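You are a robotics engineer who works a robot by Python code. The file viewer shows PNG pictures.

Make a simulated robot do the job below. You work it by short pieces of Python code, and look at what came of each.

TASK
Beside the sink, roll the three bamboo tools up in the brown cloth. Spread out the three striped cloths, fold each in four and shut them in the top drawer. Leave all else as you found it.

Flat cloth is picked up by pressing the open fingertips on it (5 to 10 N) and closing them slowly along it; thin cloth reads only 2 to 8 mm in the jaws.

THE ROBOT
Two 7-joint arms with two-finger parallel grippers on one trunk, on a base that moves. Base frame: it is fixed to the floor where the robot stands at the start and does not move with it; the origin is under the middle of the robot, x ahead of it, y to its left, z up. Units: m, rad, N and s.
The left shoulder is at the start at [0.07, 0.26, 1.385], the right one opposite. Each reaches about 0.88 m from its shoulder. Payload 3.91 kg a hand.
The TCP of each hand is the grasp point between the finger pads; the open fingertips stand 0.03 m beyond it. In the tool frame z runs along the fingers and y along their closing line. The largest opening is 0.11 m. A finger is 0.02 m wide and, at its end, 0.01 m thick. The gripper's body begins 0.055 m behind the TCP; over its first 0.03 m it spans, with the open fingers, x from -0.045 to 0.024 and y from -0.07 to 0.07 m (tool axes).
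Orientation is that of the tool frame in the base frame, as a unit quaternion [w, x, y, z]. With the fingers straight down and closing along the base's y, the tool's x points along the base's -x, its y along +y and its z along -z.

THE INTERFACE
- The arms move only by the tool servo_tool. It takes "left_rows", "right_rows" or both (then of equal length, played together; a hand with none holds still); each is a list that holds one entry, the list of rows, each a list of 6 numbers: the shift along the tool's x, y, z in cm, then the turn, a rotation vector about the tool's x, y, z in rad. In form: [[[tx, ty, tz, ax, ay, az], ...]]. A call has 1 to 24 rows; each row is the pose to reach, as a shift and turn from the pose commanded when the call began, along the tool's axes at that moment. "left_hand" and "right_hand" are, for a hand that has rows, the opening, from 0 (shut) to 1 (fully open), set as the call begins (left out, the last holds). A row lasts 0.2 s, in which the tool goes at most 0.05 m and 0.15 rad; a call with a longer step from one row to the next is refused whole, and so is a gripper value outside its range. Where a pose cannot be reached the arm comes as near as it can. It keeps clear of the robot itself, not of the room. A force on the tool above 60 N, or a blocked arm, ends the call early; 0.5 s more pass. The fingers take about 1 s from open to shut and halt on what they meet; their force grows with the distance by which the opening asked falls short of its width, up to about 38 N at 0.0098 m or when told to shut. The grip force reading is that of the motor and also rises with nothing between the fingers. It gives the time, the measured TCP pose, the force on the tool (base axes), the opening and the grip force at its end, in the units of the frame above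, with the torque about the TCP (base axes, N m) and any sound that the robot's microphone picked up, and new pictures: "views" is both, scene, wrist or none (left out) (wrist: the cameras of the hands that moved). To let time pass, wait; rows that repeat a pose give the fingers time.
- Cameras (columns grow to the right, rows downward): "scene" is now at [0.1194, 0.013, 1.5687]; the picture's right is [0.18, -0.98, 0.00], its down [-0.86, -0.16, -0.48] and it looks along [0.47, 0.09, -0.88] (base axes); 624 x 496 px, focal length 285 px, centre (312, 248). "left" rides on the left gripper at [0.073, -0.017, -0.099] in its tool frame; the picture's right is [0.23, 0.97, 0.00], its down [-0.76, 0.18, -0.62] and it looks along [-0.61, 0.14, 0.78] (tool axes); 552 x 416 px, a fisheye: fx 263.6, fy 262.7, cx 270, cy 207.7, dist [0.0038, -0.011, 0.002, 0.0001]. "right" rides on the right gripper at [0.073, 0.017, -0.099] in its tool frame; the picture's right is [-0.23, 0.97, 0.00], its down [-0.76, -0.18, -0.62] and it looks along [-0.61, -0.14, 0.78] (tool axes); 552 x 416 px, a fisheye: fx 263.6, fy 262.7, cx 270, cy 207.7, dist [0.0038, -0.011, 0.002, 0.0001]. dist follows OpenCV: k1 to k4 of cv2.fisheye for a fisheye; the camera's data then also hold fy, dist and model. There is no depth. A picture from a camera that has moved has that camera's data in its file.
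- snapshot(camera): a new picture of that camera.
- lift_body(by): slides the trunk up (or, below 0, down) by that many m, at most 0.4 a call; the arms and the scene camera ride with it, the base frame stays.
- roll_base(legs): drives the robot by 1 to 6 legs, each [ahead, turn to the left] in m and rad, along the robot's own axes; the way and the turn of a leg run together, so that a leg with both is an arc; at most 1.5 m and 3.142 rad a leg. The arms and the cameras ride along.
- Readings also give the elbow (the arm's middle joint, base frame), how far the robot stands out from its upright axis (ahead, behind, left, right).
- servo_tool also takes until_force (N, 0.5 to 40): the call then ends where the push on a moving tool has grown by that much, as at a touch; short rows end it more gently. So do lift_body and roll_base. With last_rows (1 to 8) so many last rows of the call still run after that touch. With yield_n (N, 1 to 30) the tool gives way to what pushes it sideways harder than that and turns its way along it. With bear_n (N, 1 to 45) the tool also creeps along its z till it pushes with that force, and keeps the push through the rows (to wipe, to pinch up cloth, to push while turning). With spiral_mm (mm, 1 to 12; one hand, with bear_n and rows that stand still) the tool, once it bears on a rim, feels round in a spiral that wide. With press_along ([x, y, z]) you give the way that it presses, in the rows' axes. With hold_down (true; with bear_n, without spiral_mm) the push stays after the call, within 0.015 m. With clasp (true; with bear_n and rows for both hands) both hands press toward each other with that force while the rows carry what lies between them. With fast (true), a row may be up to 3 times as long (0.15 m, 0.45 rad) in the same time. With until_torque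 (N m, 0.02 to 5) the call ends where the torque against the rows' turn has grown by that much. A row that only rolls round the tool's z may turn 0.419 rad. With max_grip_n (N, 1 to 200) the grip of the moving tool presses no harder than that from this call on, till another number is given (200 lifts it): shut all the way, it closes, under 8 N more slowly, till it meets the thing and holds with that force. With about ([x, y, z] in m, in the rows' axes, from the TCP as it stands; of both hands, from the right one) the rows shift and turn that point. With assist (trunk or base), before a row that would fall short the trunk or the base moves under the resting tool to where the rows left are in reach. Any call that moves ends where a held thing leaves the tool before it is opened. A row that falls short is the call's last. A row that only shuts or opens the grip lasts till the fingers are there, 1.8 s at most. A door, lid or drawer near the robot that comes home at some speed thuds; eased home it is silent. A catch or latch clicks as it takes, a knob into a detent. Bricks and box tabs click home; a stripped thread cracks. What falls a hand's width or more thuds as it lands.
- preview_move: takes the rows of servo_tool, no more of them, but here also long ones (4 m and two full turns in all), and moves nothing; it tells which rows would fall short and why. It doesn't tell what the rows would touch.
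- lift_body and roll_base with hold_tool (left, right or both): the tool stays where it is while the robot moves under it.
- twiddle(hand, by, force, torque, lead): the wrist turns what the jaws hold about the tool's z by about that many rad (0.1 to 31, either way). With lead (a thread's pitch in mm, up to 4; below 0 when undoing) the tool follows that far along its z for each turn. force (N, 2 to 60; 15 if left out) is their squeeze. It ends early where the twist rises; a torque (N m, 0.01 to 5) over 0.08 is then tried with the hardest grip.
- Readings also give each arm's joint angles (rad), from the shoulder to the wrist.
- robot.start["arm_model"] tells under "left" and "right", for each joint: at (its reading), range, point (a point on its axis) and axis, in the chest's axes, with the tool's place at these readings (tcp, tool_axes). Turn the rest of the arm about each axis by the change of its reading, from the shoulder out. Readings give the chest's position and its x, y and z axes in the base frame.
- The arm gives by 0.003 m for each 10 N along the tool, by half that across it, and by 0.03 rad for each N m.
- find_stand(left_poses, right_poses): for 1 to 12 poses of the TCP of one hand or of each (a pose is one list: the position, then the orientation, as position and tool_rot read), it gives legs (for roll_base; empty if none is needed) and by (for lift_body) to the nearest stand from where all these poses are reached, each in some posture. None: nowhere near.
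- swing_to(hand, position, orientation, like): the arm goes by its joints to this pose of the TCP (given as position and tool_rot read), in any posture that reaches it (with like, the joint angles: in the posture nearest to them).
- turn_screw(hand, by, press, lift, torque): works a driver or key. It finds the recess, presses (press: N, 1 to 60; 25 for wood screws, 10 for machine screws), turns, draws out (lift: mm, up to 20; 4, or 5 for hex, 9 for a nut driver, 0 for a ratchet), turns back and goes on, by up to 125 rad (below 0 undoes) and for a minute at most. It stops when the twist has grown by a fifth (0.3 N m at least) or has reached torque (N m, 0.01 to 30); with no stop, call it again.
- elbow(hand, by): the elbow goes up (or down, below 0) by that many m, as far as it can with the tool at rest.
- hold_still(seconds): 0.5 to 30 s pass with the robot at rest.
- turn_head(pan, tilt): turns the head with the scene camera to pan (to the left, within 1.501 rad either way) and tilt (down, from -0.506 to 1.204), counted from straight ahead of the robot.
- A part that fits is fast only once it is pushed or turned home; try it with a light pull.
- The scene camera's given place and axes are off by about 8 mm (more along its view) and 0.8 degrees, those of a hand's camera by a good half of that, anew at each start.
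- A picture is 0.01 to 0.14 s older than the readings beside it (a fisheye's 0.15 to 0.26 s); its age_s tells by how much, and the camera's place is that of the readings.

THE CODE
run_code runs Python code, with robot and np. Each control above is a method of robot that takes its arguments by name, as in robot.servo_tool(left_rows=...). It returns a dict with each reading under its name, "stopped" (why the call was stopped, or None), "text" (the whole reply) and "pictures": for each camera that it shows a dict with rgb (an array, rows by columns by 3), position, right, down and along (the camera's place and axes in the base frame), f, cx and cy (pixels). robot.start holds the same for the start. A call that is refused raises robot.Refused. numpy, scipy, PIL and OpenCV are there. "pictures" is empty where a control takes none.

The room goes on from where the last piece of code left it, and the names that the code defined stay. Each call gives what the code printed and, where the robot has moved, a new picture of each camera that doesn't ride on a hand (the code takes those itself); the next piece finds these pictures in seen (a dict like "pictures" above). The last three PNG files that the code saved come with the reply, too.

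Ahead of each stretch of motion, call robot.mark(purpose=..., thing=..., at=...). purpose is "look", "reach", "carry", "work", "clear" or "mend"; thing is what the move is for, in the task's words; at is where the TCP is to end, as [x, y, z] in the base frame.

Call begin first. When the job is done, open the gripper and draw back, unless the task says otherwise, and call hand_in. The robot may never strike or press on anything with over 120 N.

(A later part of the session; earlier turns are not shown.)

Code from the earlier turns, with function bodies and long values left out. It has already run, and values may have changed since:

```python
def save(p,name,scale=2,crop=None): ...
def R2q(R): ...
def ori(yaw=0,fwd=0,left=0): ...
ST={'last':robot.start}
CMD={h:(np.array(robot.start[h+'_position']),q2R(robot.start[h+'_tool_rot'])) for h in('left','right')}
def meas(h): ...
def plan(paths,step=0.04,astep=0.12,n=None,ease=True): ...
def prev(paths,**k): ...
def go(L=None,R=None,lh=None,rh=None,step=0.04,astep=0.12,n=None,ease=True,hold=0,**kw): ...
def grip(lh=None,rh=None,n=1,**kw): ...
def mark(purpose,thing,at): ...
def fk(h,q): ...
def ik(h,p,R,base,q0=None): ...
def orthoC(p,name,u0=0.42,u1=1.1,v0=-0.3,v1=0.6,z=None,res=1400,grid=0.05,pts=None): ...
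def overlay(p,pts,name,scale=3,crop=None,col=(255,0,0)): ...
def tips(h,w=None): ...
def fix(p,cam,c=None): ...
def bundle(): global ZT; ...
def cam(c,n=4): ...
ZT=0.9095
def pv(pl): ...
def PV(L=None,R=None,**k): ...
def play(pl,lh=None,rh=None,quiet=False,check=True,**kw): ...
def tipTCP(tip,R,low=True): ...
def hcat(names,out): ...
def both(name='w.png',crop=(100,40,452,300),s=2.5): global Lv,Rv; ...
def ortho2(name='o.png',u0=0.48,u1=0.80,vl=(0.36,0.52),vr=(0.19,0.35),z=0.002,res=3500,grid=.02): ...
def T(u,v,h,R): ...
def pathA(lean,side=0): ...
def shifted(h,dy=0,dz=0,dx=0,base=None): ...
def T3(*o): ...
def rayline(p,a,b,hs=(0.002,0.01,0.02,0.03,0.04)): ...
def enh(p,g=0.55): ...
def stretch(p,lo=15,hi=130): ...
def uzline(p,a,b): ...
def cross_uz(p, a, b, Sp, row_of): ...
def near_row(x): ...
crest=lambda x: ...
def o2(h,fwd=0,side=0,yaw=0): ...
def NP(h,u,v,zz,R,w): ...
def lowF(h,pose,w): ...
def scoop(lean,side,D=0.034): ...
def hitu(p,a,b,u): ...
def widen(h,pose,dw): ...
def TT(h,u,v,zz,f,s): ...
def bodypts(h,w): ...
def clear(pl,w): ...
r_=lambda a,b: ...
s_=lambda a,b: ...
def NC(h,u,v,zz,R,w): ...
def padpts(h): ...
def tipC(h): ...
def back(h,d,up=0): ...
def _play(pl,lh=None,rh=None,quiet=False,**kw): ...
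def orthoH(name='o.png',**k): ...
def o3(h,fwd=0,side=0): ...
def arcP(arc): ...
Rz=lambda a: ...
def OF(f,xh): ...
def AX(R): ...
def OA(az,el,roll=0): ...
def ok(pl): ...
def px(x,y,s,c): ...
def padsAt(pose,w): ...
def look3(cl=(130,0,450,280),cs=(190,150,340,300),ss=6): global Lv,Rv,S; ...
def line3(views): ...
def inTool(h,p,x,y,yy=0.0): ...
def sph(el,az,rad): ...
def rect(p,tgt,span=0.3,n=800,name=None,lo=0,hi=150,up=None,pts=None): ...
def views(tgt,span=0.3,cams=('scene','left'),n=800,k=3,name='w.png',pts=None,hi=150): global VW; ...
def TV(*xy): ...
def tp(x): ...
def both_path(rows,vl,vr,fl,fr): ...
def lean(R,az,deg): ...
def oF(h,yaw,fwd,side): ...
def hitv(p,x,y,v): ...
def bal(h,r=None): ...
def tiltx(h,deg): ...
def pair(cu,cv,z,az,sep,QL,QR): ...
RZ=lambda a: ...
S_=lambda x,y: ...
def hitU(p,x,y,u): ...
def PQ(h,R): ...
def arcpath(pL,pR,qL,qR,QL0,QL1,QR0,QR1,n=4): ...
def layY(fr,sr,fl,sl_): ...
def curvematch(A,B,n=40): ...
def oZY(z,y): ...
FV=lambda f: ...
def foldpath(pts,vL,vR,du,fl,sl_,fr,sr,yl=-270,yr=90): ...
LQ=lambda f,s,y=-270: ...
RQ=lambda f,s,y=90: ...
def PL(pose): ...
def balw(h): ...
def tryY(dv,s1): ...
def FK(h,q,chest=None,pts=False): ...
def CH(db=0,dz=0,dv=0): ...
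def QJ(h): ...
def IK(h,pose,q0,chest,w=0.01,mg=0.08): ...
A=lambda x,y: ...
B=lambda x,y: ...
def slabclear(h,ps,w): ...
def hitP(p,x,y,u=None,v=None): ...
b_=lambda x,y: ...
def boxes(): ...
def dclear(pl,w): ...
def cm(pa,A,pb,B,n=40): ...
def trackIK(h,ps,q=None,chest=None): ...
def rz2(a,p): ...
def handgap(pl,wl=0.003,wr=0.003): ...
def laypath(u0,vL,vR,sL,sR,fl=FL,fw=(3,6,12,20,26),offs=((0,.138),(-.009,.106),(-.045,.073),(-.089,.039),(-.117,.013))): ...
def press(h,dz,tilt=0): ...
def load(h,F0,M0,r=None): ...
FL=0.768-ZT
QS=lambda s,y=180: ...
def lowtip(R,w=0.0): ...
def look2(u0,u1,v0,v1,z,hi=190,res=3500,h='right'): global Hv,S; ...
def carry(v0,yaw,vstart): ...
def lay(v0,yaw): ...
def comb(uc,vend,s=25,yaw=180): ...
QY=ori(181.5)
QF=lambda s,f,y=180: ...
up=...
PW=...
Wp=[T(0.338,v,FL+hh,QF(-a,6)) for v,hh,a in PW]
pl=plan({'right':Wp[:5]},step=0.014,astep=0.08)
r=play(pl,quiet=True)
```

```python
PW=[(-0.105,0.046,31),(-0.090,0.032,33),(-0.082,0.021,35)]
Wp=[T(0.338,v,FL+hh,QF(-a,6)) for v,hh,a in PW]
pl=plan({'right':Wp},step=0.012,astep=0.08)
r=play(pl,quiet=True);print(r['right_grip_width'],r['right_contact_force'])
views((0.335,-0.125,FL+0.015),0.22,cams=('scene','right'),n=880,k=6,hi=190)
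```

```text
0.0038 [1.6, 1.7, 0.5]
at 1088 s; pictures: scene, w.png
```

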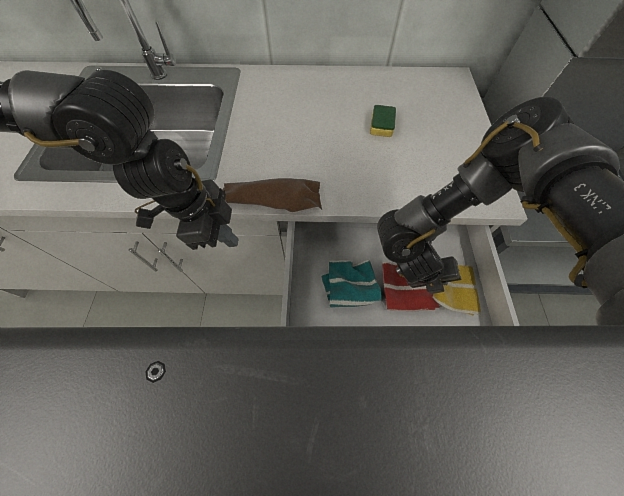

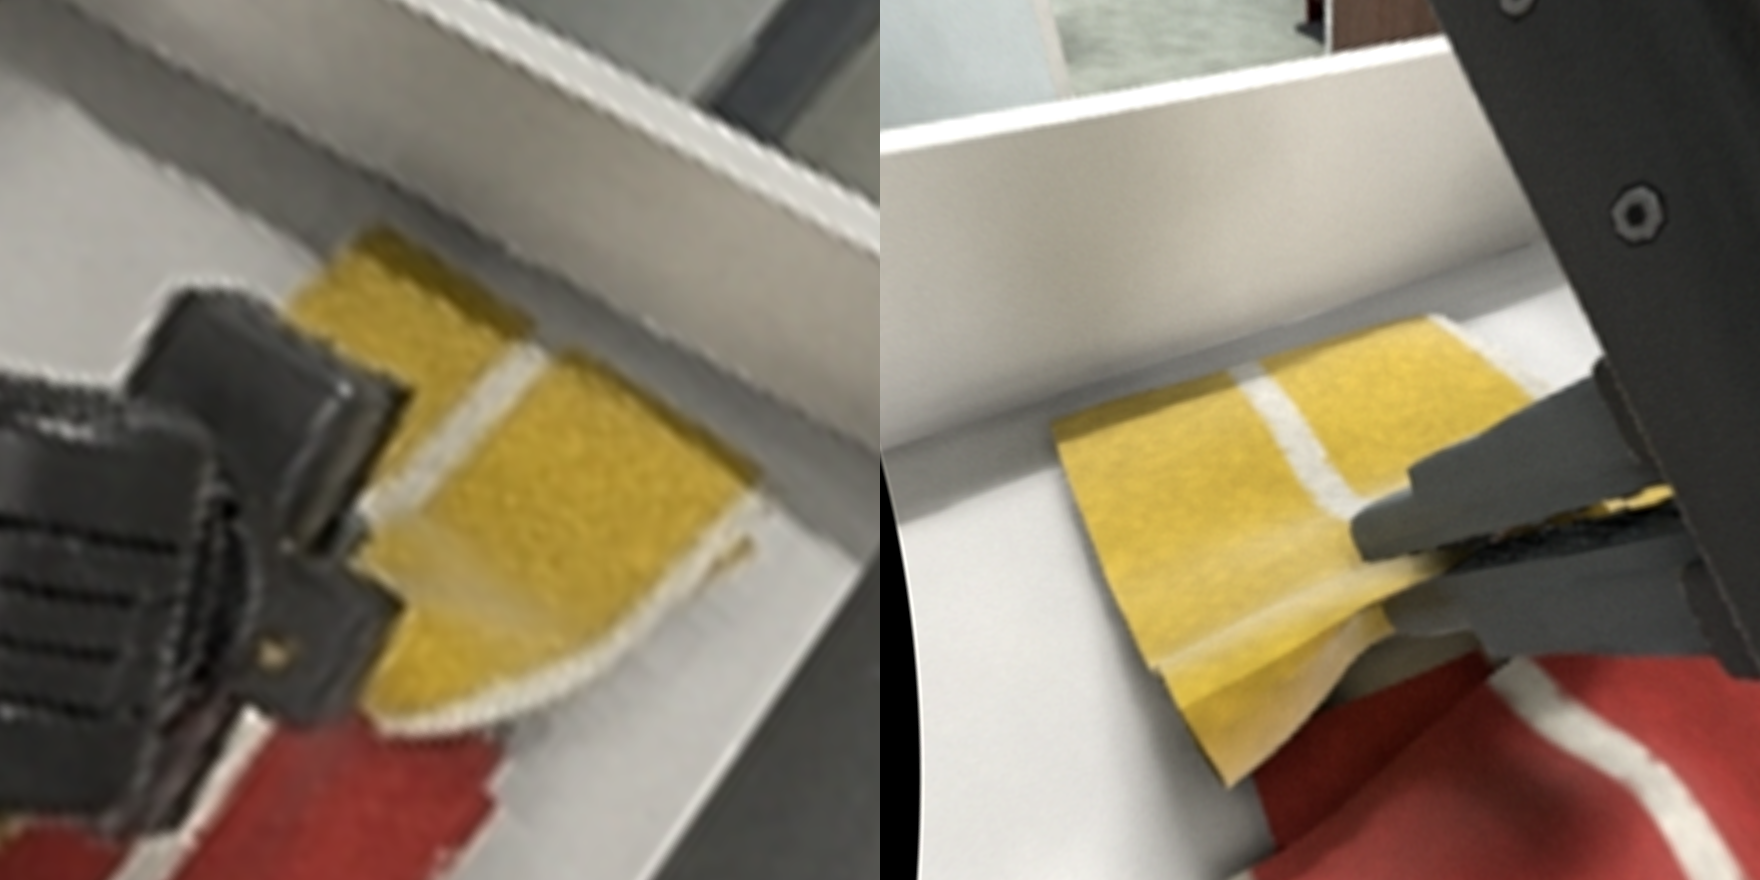

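```python
r=play(plan({'right':[T(0.338,-0.090,FL+0.016,QF(-35,6))]},n=2,ease=False),quiet=True)
pl=plan({'right':[T(0.338,-0.087,FL+0.019,QF(-35,6)),T(0.338,-0.072,FL+0.034,QF(-33,6)),T(0.338,-0.056,FL+0.06,QF(-26,5)),T(0.338,-0.04,FL+0.11,QF(-10,3))]},step=0.011,astep=0.08)
pl['right']=[pl['right'][0]]*2+pl['right'];print(len(pl['right']),dclear(pl,0.024))
mark('clear','yellow striped cloth',pl['right'][-1][0])
r=play(pl,rh=0.024,quiet=True);print(r['right_grip_width'],r['right_contact_force'])
Rv=cam('right',6);save(stretch(Rv,0,190),'b.png',2.2)
S=cam('scene',6);orthoC(stretch(S,0,170),'o.png',0.23,0.46,-0.22,0.28,z=0.778,res=3000,grid=0.02)
```

```text
13 {'right': {'front': (0.151, 0.106), 'L': (0.311, 0.242), 'R': (0.091, 0.107), 'floor': (0.014, 0.051), 'slab': (0.109, 0.033), 'handle': (0.17, 0.133)}}
0.0239 [1.2, 1.8, 0.3]
at 1092 s; pictures: scene, b.png, o.png
```

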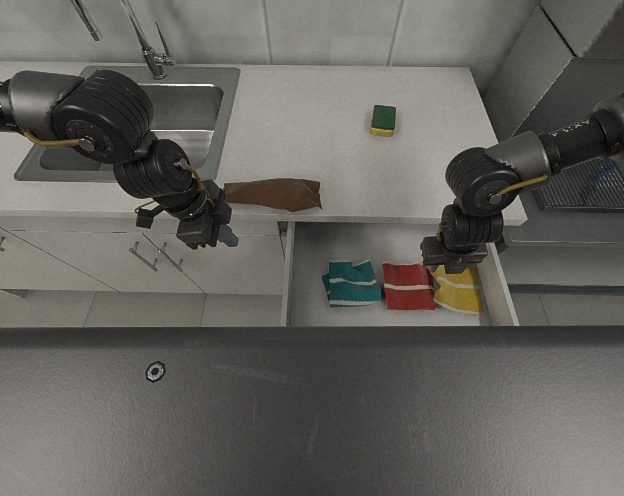

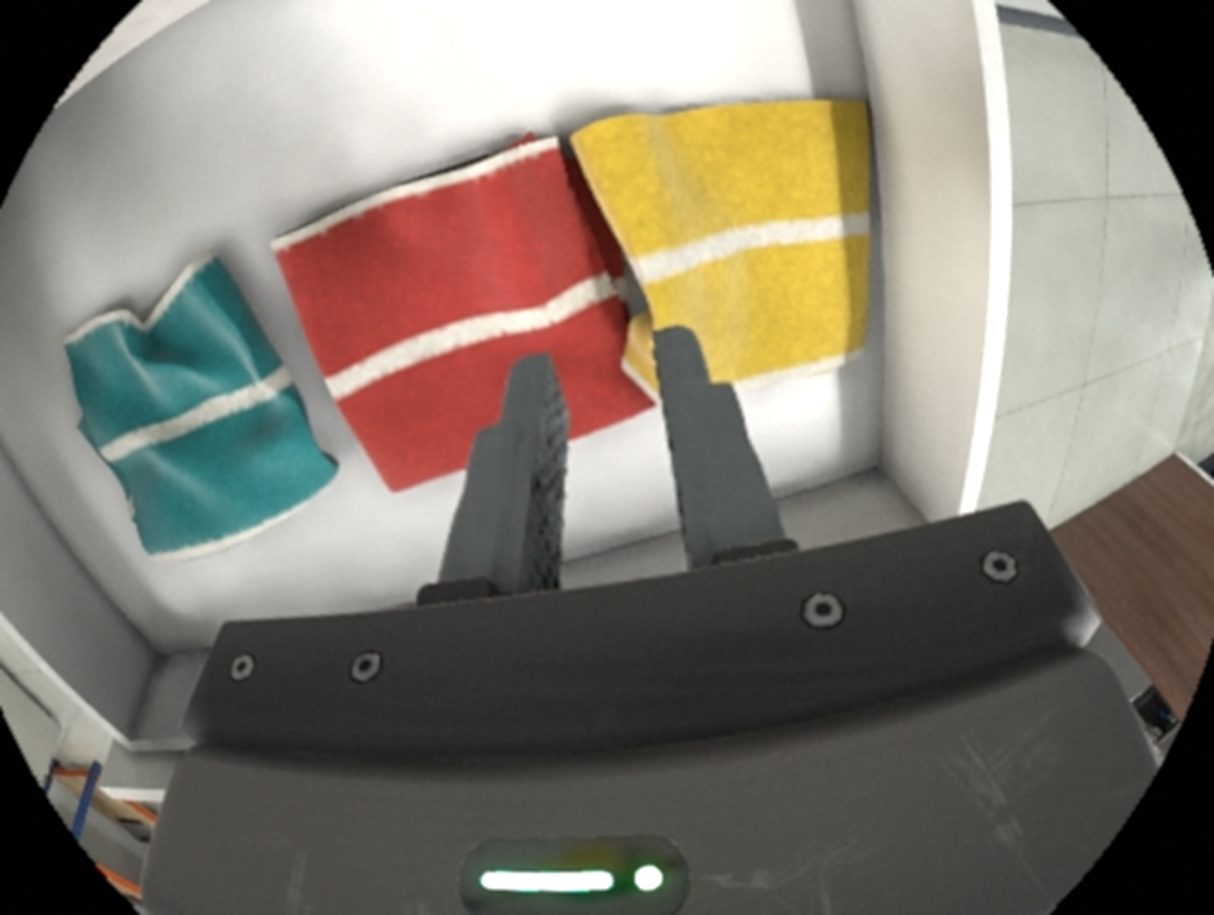

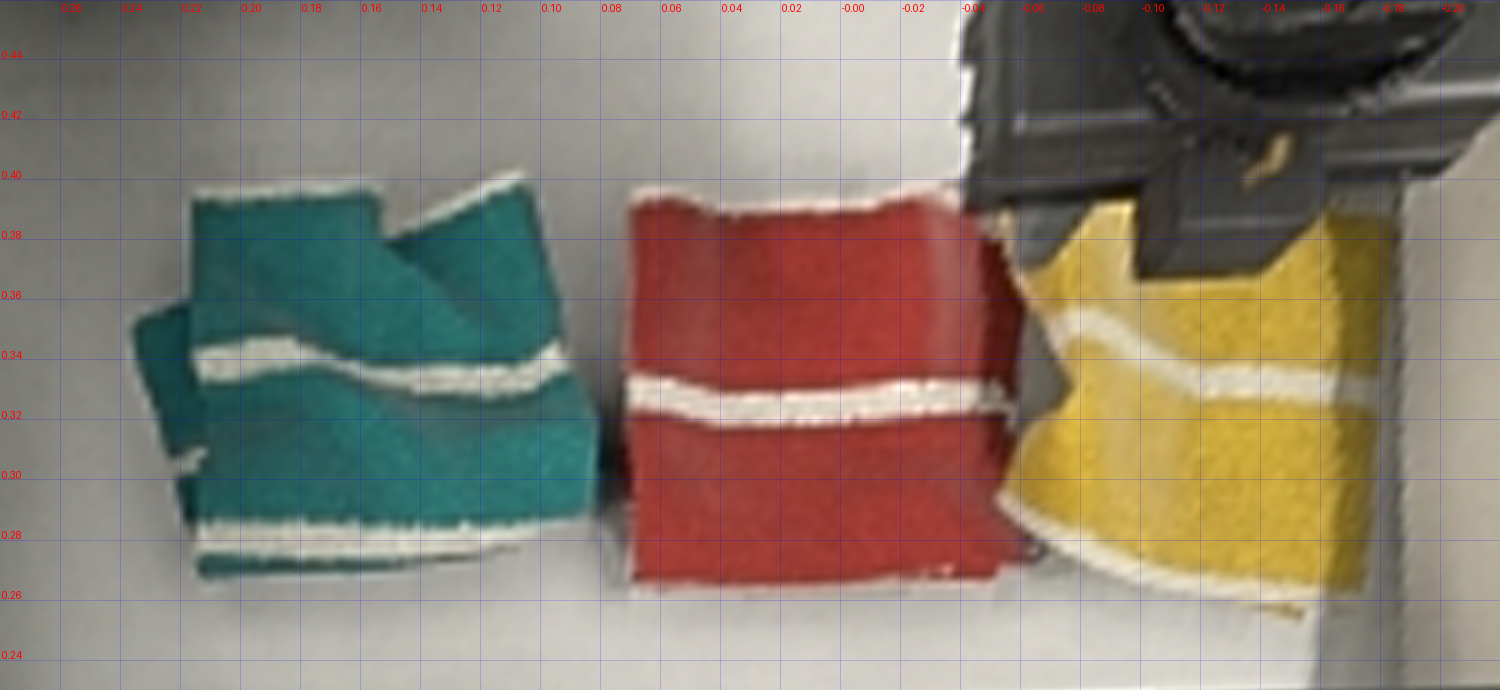

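```python
views((0.335,-0.09,FL+0.015),0.2,cams=('scene','right'),n=880,k=10,hi=190)
```

```text
at 1092 s; pictures: w.png
```

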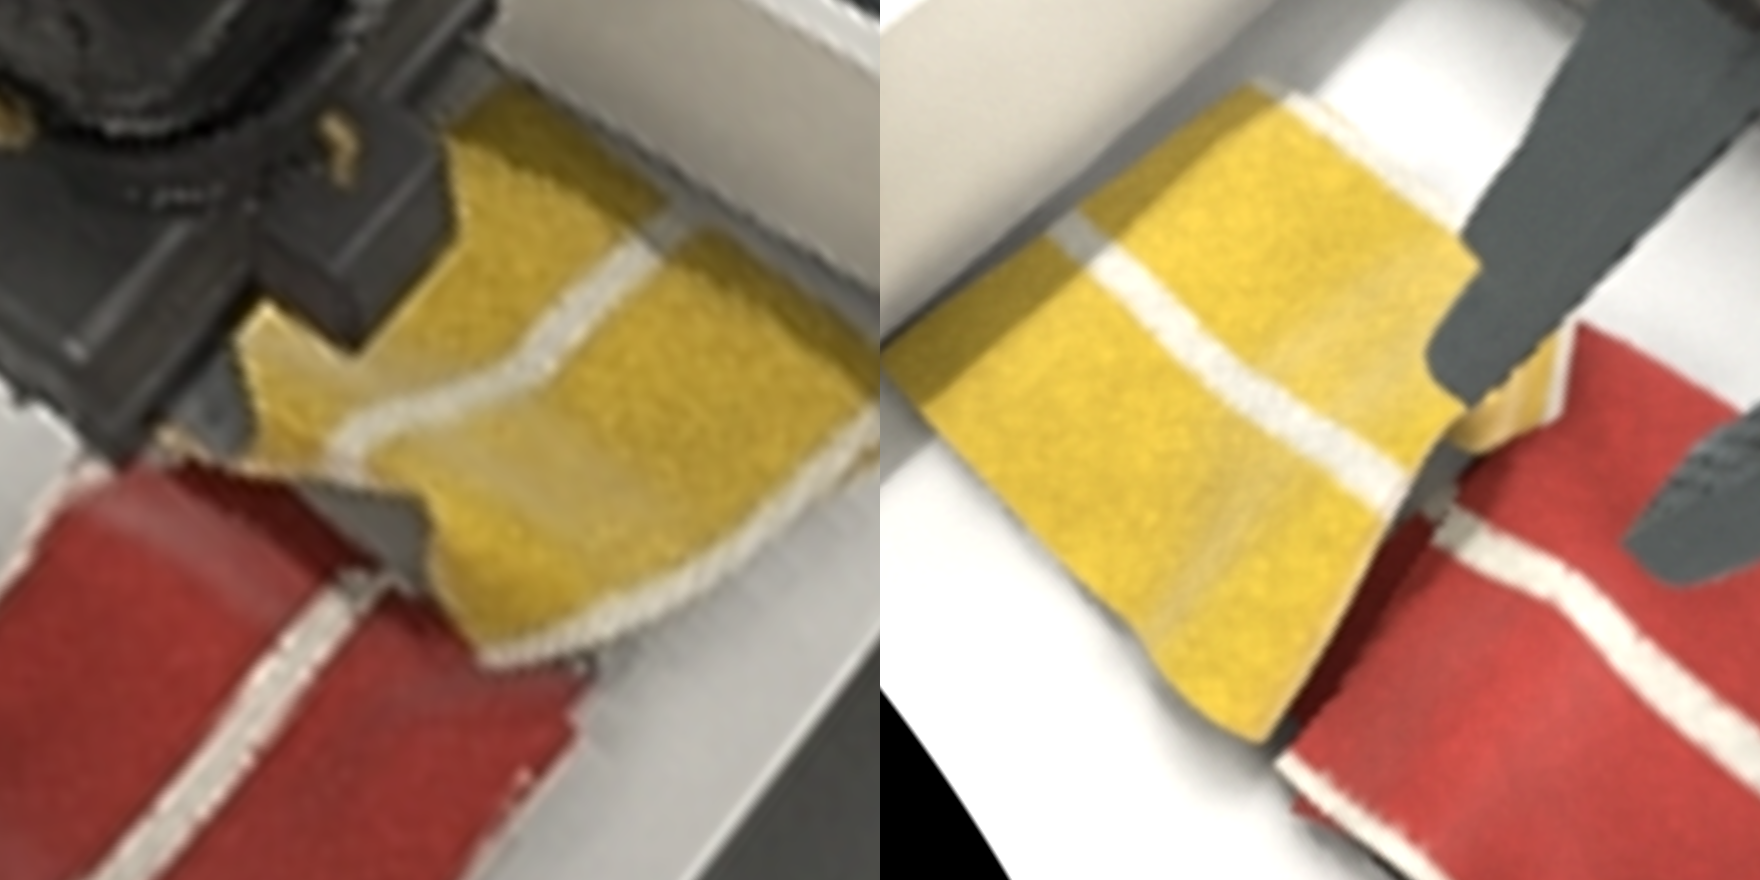

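```python
for n_,a,b in [('fold at stripe',(340,470),(1398,493)),('fold near end',(485,660),(1555,418)),('fold kink',(425,497),(1465,408)),('fold far end',(165,435),(1260,742)),('stripe end',(688,215),(1060,220)),('stripe bend',(530,365),(1225,372))]:
    x,e=TV(a,b);print(n_,x-[0,0,FL],e)
```

```text
fold at stripe [ 0.3399 -0.0632  0.0343] [0.0022, 0.0022]
fold near end [ 0.2936 -0.0533  0.0114] [0.0005, 0.0005]
fold kink [ 0.3186 -0.0647  0.0415] [0.001, 0.001]
fold far end [ 0.3916 -0.0573  0.0023] [0.0011, 0.0011]
stripe end [ 0.3309 -0.1829  0.0044] [0.0011, 0.0011]
stripe bend [ 0.3342 -0.1223  0.0063] [0.0009, 0.0009]
at 1092 s; pictures: none, as the robot has not moved
```

```python
QC=FV(22)*ori(183)
R=[T(0.355,0.06,FL+0.105,FV(10)*ori(181)),T(0.39,0.17,FL+0.07,QC),T(0.400,0.203,FL+0.022,QC)]
pl=plan({'right':R},step=0.03);print(len(pl['right']),dclear(pl,0.046),pv(pl)['text'][:200],lowtip(QC).round(4))
pl['left']=[CMD['left']]*len(pl['right']);print(handgap(pl,0,0.046));del pl['left']
mark('mend','teal striped cloth, refolding: top corner',R[-1][0])
r=play(pl,rh=0.046,quiet=True)
F0=np.array(r['right_contact_force']);M0=np.array(r['right_moment'])
Rv=cam('right',6);orthoC(stretch(Rv,0,130),'o.png',0.30,0.45,0.10,0.28,z=0.771,res=5000,grid=0.01)
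```

```text
11 {'right': {'front': (0.161, 0.129), 'L': (0.072, 0.046), 'R': (0.142, 0.165), 'floor': (0.024, 0.089), 'slab': (0.066, 0.025), 'handle': (0.19, 0.181)}} every row is in reach [-0.0097  0.0085 -0.0039]
0.147
at 1095 s; pictures: scene, o.png
```

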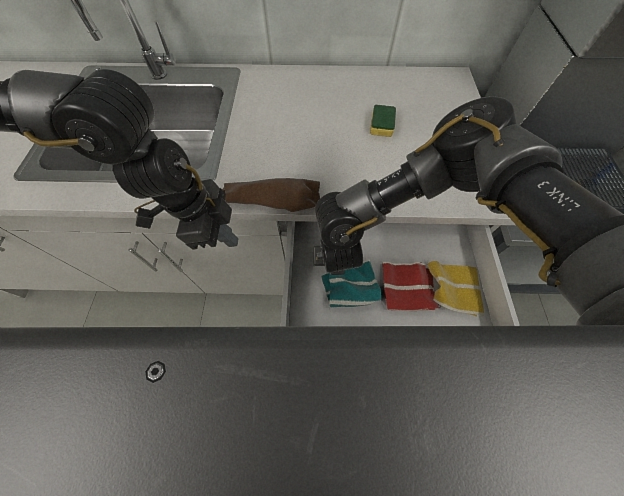

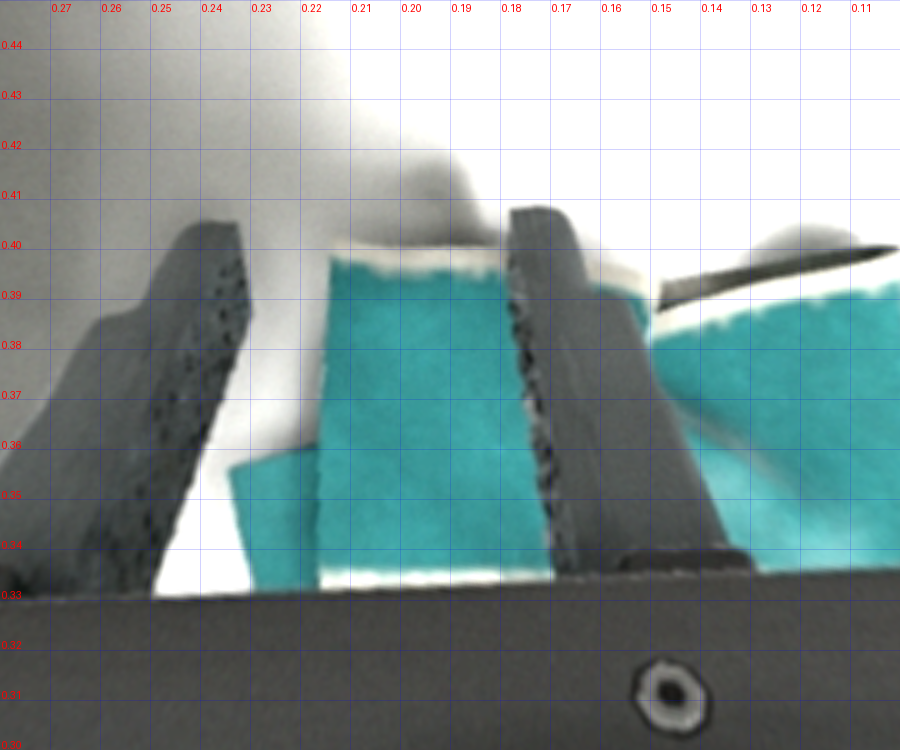

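```python
r=play({'right':[T(0.399,0.200,FL+hh,QC) for hh in (0.015,0.009,0.005,0.0028,0.0028,0.0028)]},quiet=True,check=False);ld=load('right',F0,M0);print(ld,tp(meas('right'))-[0,0,FL])
```

```text
{'Fz': 4.4, 'bal': 0.64, 'F': array([-0.7, -0.4,  4.4]), 'w': 0.046} [0.4001 0.1995 0.0048]
at 1097 s; pictures: scene
```

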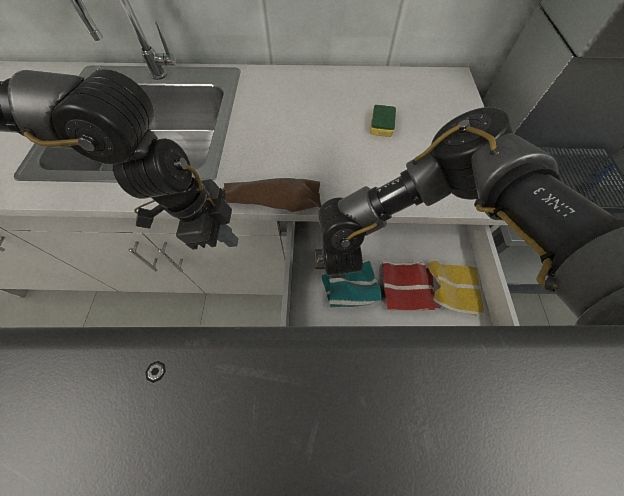

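```python
r=grip(rh=0.0,n=10,check=False,max_grip_n=7.5,quiet=True);print(load('right',F0,M0),r['right_grasp_force'])
Rv=cam('right',6);save(stretch(Rv,0,130),'b.png',4,(150,60,400,260))
```

```text
{'Fz': 5.9, 'bal': 1.59, 'F': array([-0.8, -0.4,  5.9]), 'w': 0.0027} 9.5
at 1102 s; pictures: scene, b.png
```

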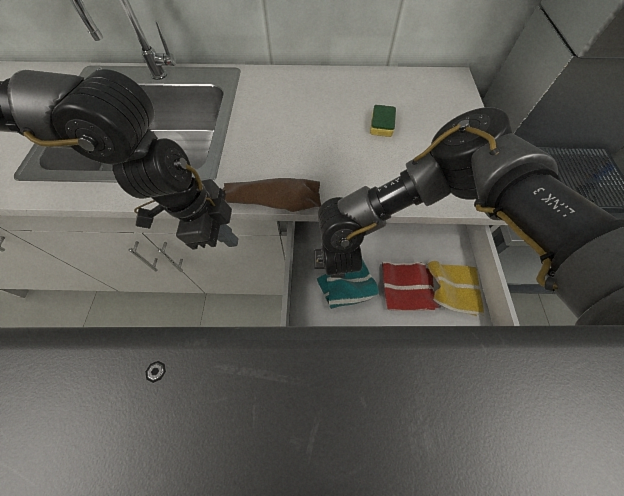

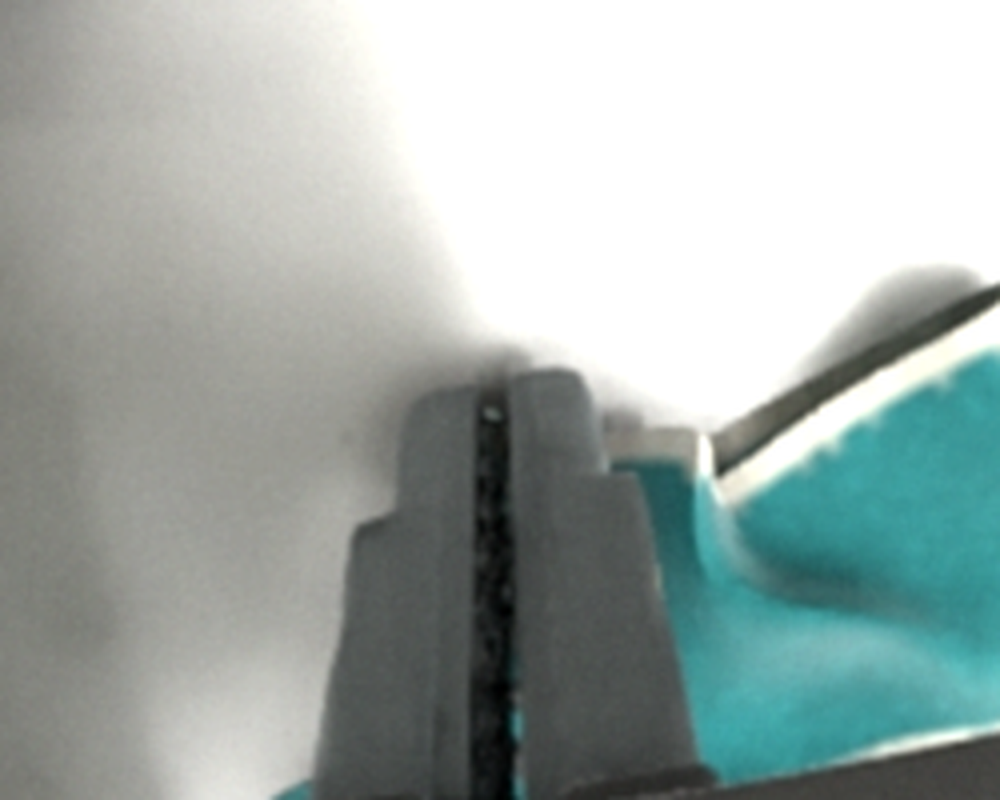

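```python
r=grip(rh=0.0,n=2,check=False,max_grip_n=25,quiet=True);print(r['right_grip_width'])
R=[T(0.395,0.20,FL+0.05,QC),T(0.375,0.20,FL+0.16,FV(15)*ori(178)),T(0.365,0.19,0.17,FV(8)*ori(150)),T(0.37,0.16,0.29,FV(8)*ori(115)),T(0.38,0.13,0.37,FV(10)*ori(90))]
pl=plan({'right':R},step=0.024,astep=0.11);print(len(pl['right']),pv(pl)['text'][:200],dclear(pl,0.003))
mark('mend','teal striped cloth, refolding: lifting it open',R[-1][0])
r=play(pl,quiet=True);print(r['right_grip_width'])
ST['last']=robot.hold_still(seconds=2)
views((0.38,0.13,0.19),0.42,cams=('scene','right'),n=880,k=4)
```

```text
0.0027
24 every row is in reach {'right': {'front': (0.187, 0.124), 'L': (0.095, 0.048), 'R': (0.372, 0.322), 'floor': (0.017, 0.081), 'slab': (0.063, 0.018), 'handle': (0.214, 0.175)}}
0.0027
at 1111 s; pictures: scene, w.png
```

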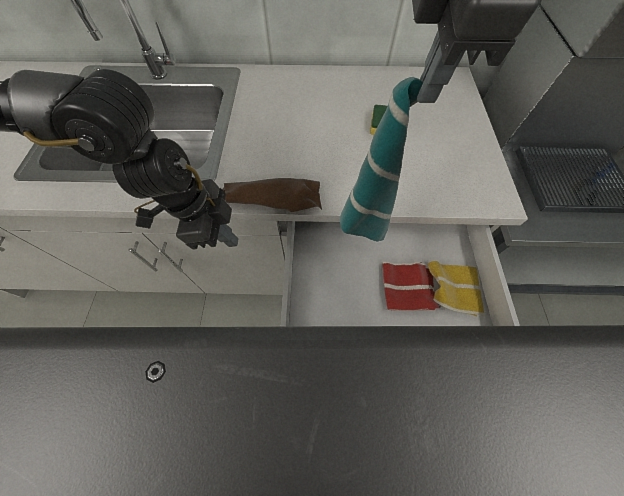

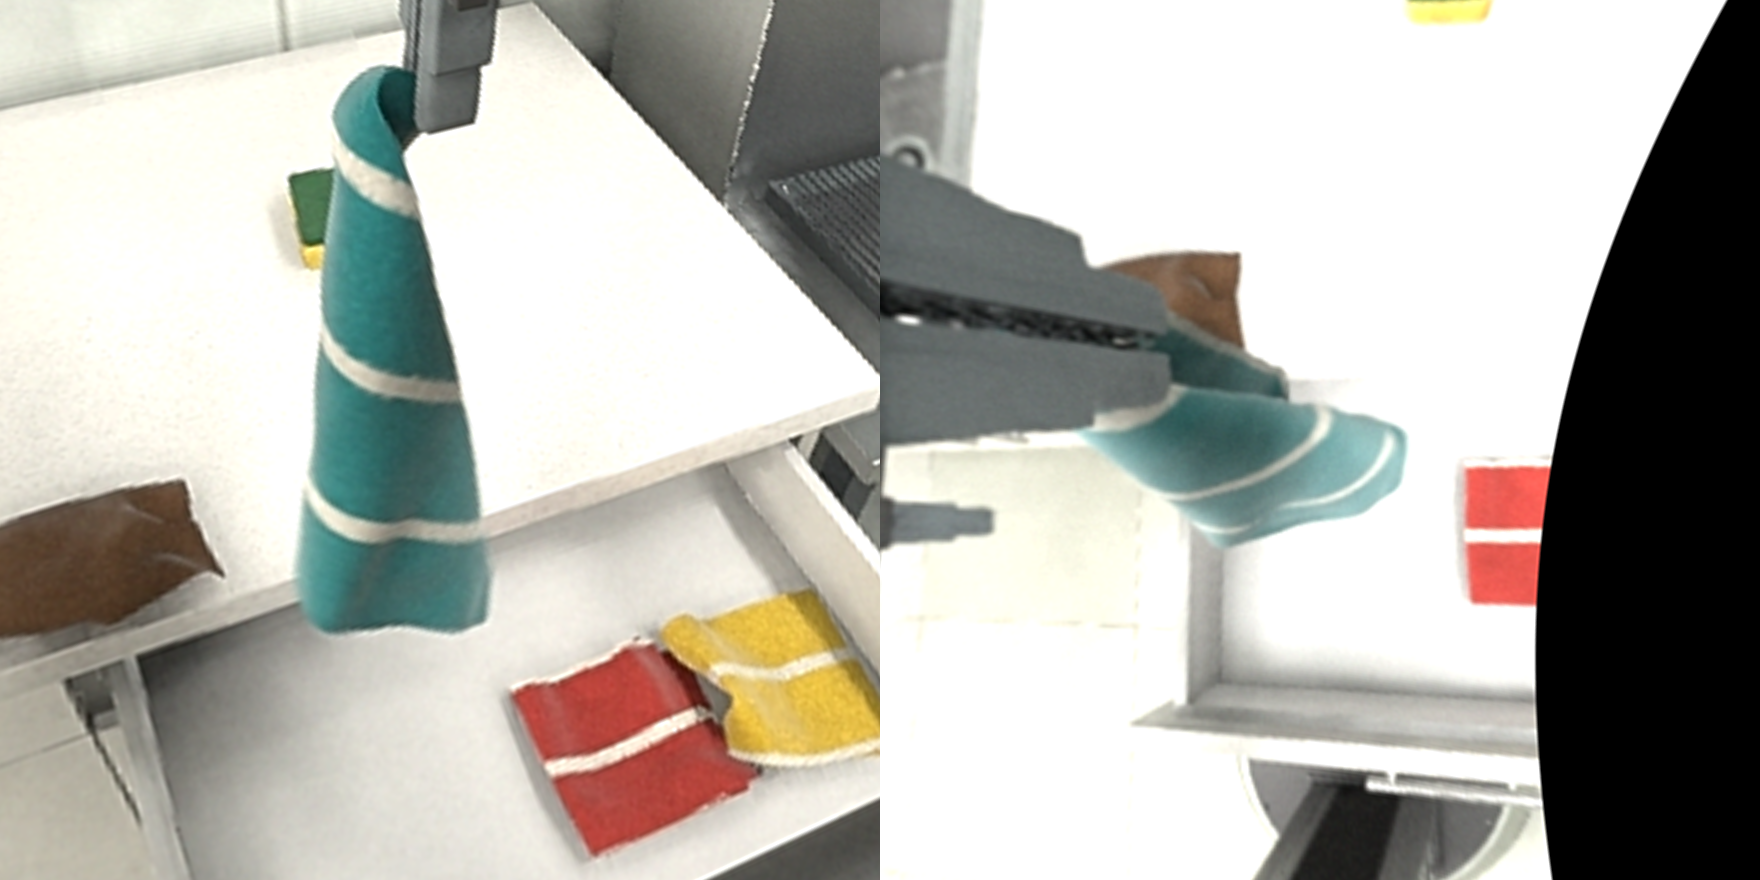

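```python
for nm,Q_,p_ in [('fwd',RZ(-35)*FV(55)*ori(180),(0.42,0.12,0.37)),('fwd2',RZ(-60)*FV(50)*ori(180),(0.40,0.10,0.37)),('out',RQ(10,-35),(0.38,0.08,0.37)),('y270',lean(ori(270),90,60),(0.38,0.13,0.37)),('y225',RZ(45)*FV(60)*ori(180),(0.42,0.15,0.37)),('y180',FV(60)*ori(180),(0.46,0.10,0.37))]:
    pl=plan({'right':[T(*p_,Q_)],'left':[T(0.38,0.33,0.13,o2('left',0,85))]})
    print(nm,len(pl['left']),pv(pl)['text'][:160],handgap(pl,0.045,0))
```

```text
fwd 12 every row is in reach 0.261
fwd2 12 every row is in reach 0.275
out 12 every row is in reach 0.292
y270 27 right hand would fall short: row 10, 11, 12, 13, 14, 15, 16, 17, 18 (row 10: joint 1, 3, 4 at its end (1 is at the shoulder); short by 0.002 m and 0.052 rad; an 0.289
y225 21 right hand would fall short: row 12, 13, 14, 15, 16, 17, 18, 19, 20, 21 (row 12: joint 1, 4 at its end (1 is at the shoulder); short by 0.001 m and 0.087 rad; t 0.284
y180 16 right hand would fall short: row 15, 16 (row 15: joint 1, 3, 4 at its end (1 is at the shoulder); short by 0.004 m and 0.122 rad; the last pose is in reach with 0.283
at 1113 s; pictures: scene
```

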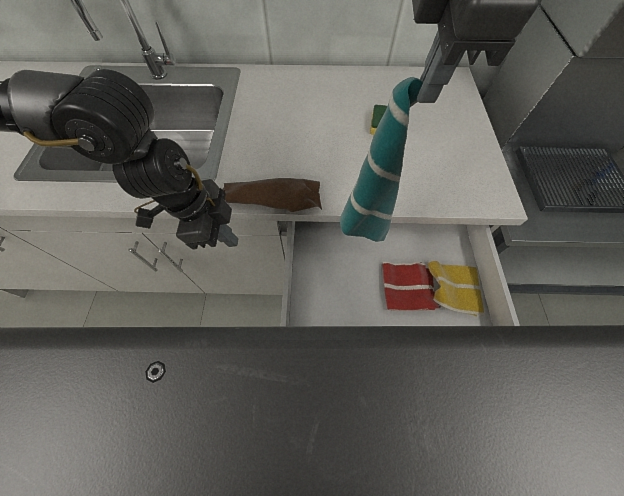

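```python
pl=plan({'right':[T(0.40,0.09,0.375,RZ(-62)*FV(55)*ori(180))],'left':[T(0.37,0.33,0.13,o2('left',0,85))]},astep=0.1)
mark('mend','teal striped cloth, refolding: second corner',pl['left'][-1][0])
r=play(pl,lh=0.045,quiet=True);print(r['right_grip_width'])
ST['last']=robot.hold_still(seconds=2)
views((0.39,0.11,0.19),0.42,cams=('scene','left'),n=880,k=4)
Rv=cam('right',4);rect(Rv,(0.39,0.11,0.17),0.3,700,'a.png')
```

```text
0.0023
at 1120 s; pictures: scene, w.png, a.png
```

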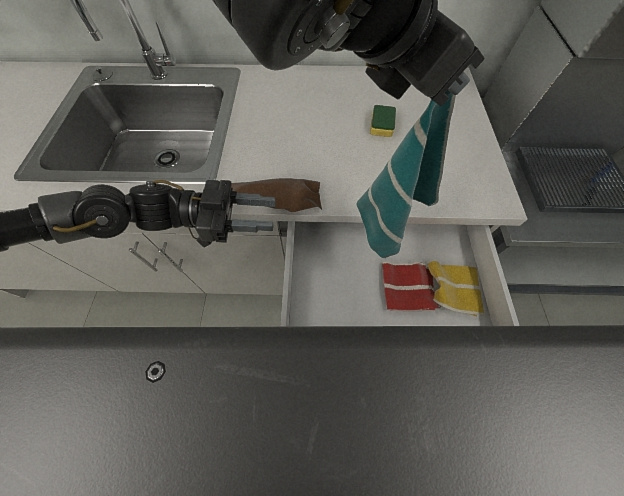

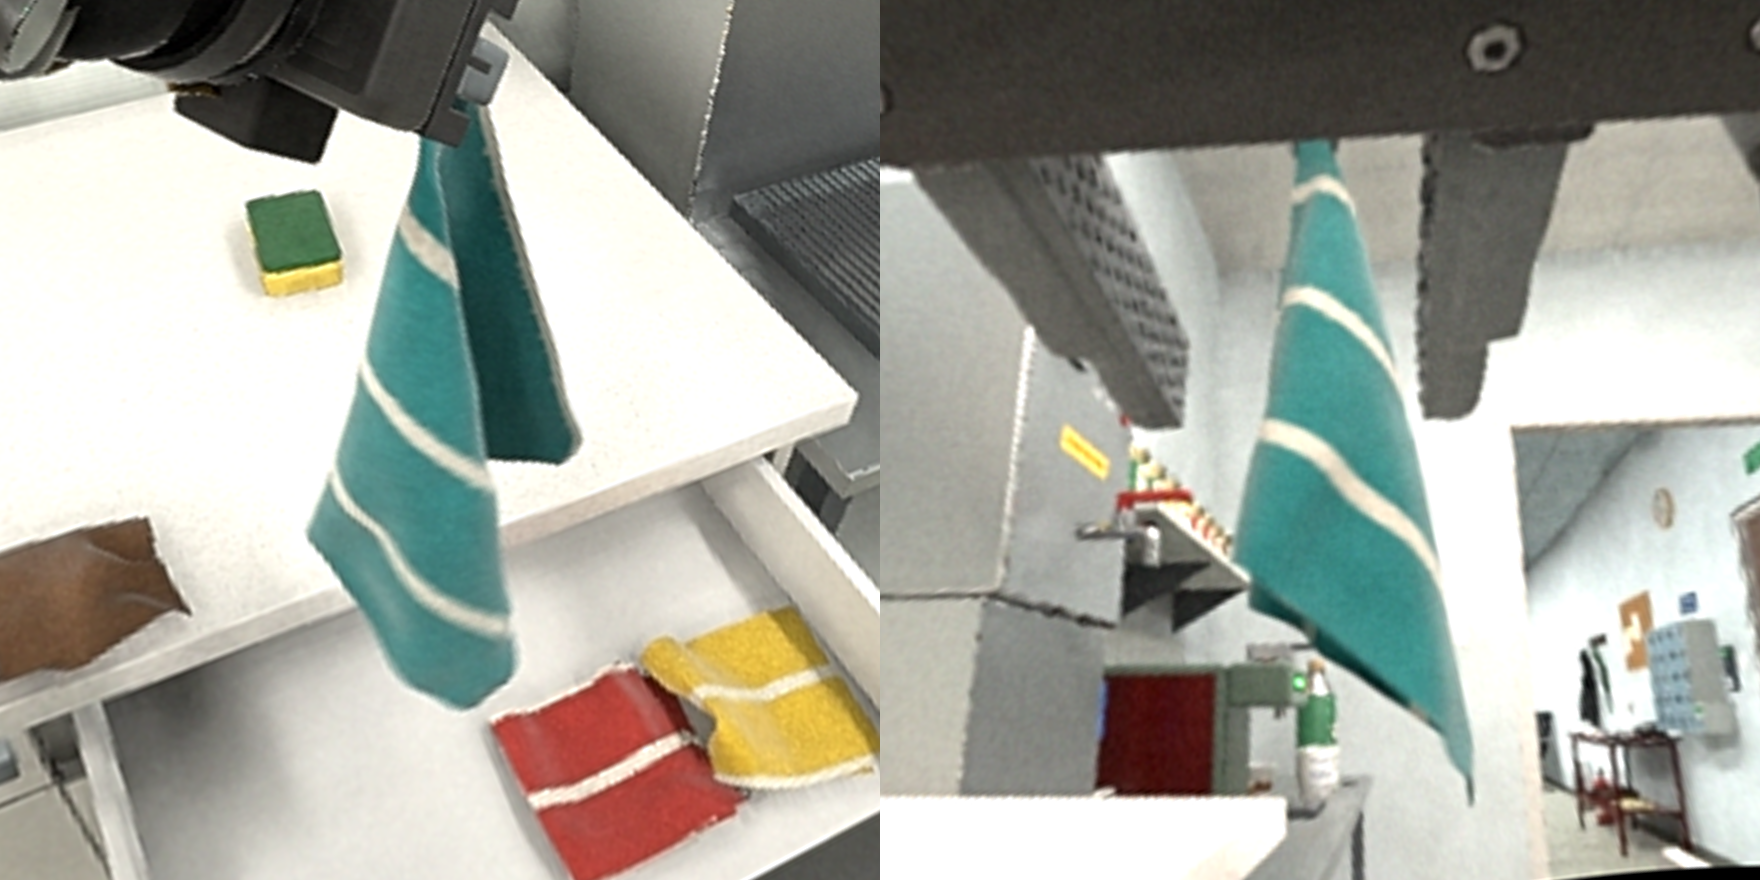

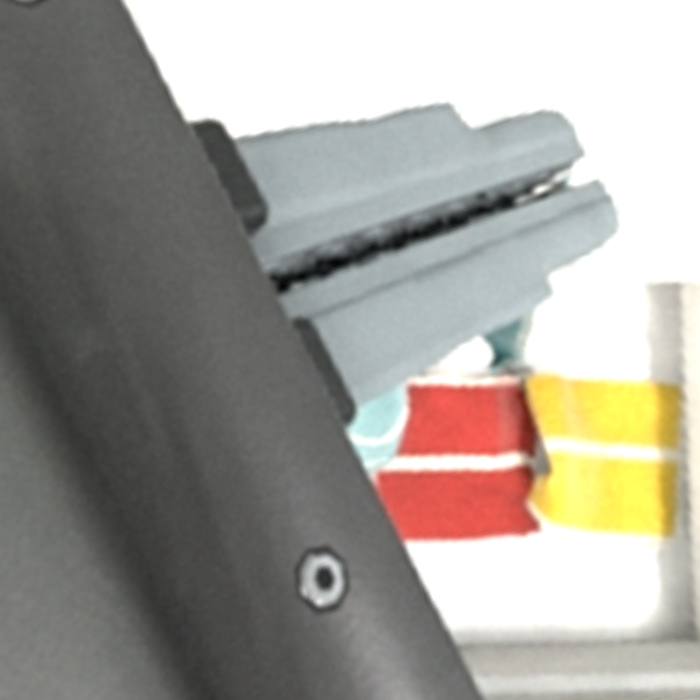

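```python
print('corner',TV((308,535),(1236,565)),'s3',TV((331,472),(1262,432)),'s2',TV((362,366),(1284,298)),'bottom',TV((470,710),(1472,803)),'hem corner',TV((578,445),(1252,605)))
x,e=TV((308,535),(1236,565))
views(tuple(x+[-0.02,0,0.0]),0.17,cams=('scene','left'),n=880,k=6)
```

```text
corner (array([0.4151, 0.1745, 0.1197]), [0.0002, 0.0002]) s3 (array([0.4071, 0.1616, 0.1756]), [0.0022, 0.0022]) s2 (array([0.4011, 0.1444, 0.2459]), [0.0027, 0.0027]) bottom (array([0.3292, 0.119 , 0.0332]), [0.0009, 0.0009]) hem corner (array([0.4282, 0.0137, 0.1179]), [0.012, 0.012])
at 1120 s; pictures: w.png
```

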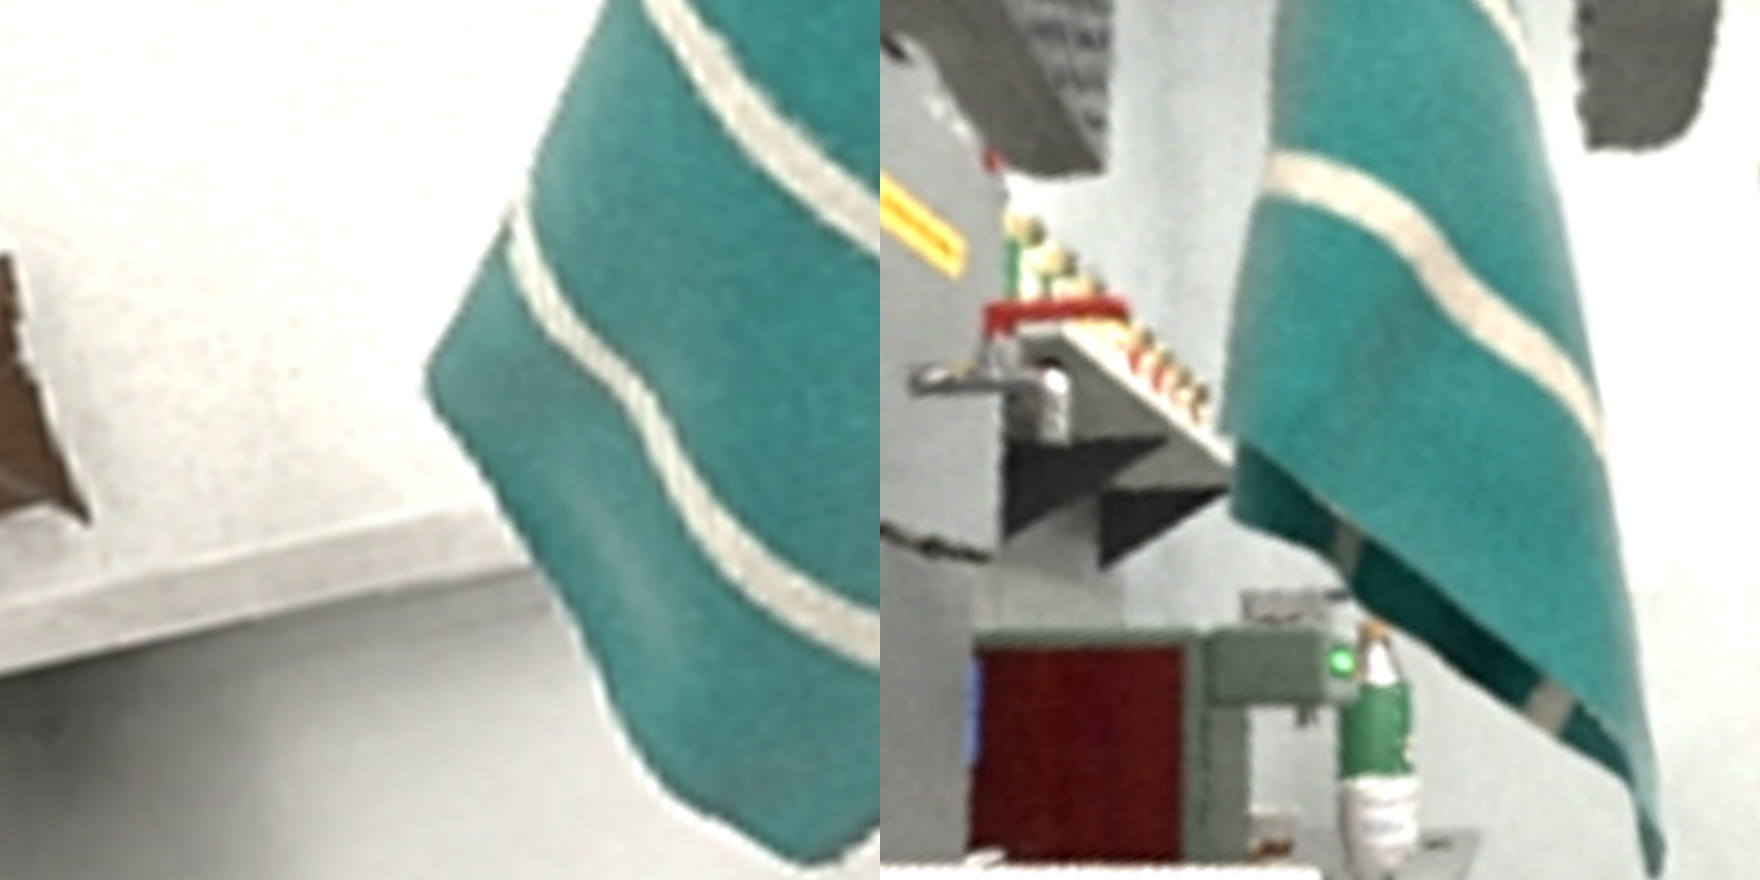

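```python
QH=lambda y,l:RZ(y-180)*FV(l)*ori(180)
for P_ in ([(0.50,0.10,0.385,175,45),(0.52,0.12,0.385,220,47),(0.47,0.11,0.385,262,50)],[(0.52,0.09,0.385,175,40),(0.55,0.11,0.385,220,45),(0.50,0.10,0.385,262,50)],[(0.52,0.09,0.385,175,45),(0.55,0.10,0.385,215,50)]):
    pl=plan({'right':[T(u,v,hh,QH(y,l)) for u,v,hh,y,l in P_]},astep=0.1)
    print(len(pl['right']),pv(pl)['text'][:200],trackIK('right',pl['right'])[-1][0].round(2))
```

```text
27 every row is in reach [ 2.36  0.86 -2.16  1.97 -0.41  0.6  -1.44]
27 every row is in reach [ 2.37  0.81 -2.26  1.85 -0.34  0.67 -1.47]
19 every row is in reach [ 2.46  0.69 -2.22  2.1  -0.59 -0.08 -0.71]
at 1120 s; pictures: scene
```

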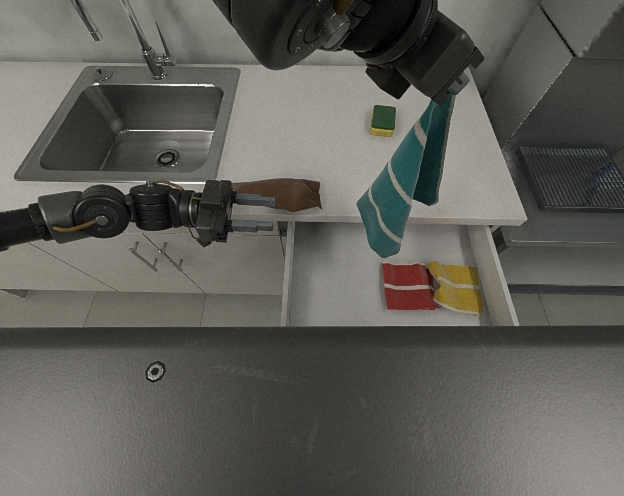

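```python
pl=plan({'right':[T(u,v,hh,QH(y,l)) for u,v,hh,y,l in [(0.50,0.09,0.39,175,47),(0.52,0.10,0.39,222,52)]]},astep=0.1)
r=play(pl,quiet=True);print(r['right_grip_width'])
ST['last']=robot.hold_still(seconds=2)
views((0.51,0.11,0.17),0.32,cams=('scene','left'),n=880,k=4)
```

```text
0.0023
at 1127 s; pictures: scene, w.png
```

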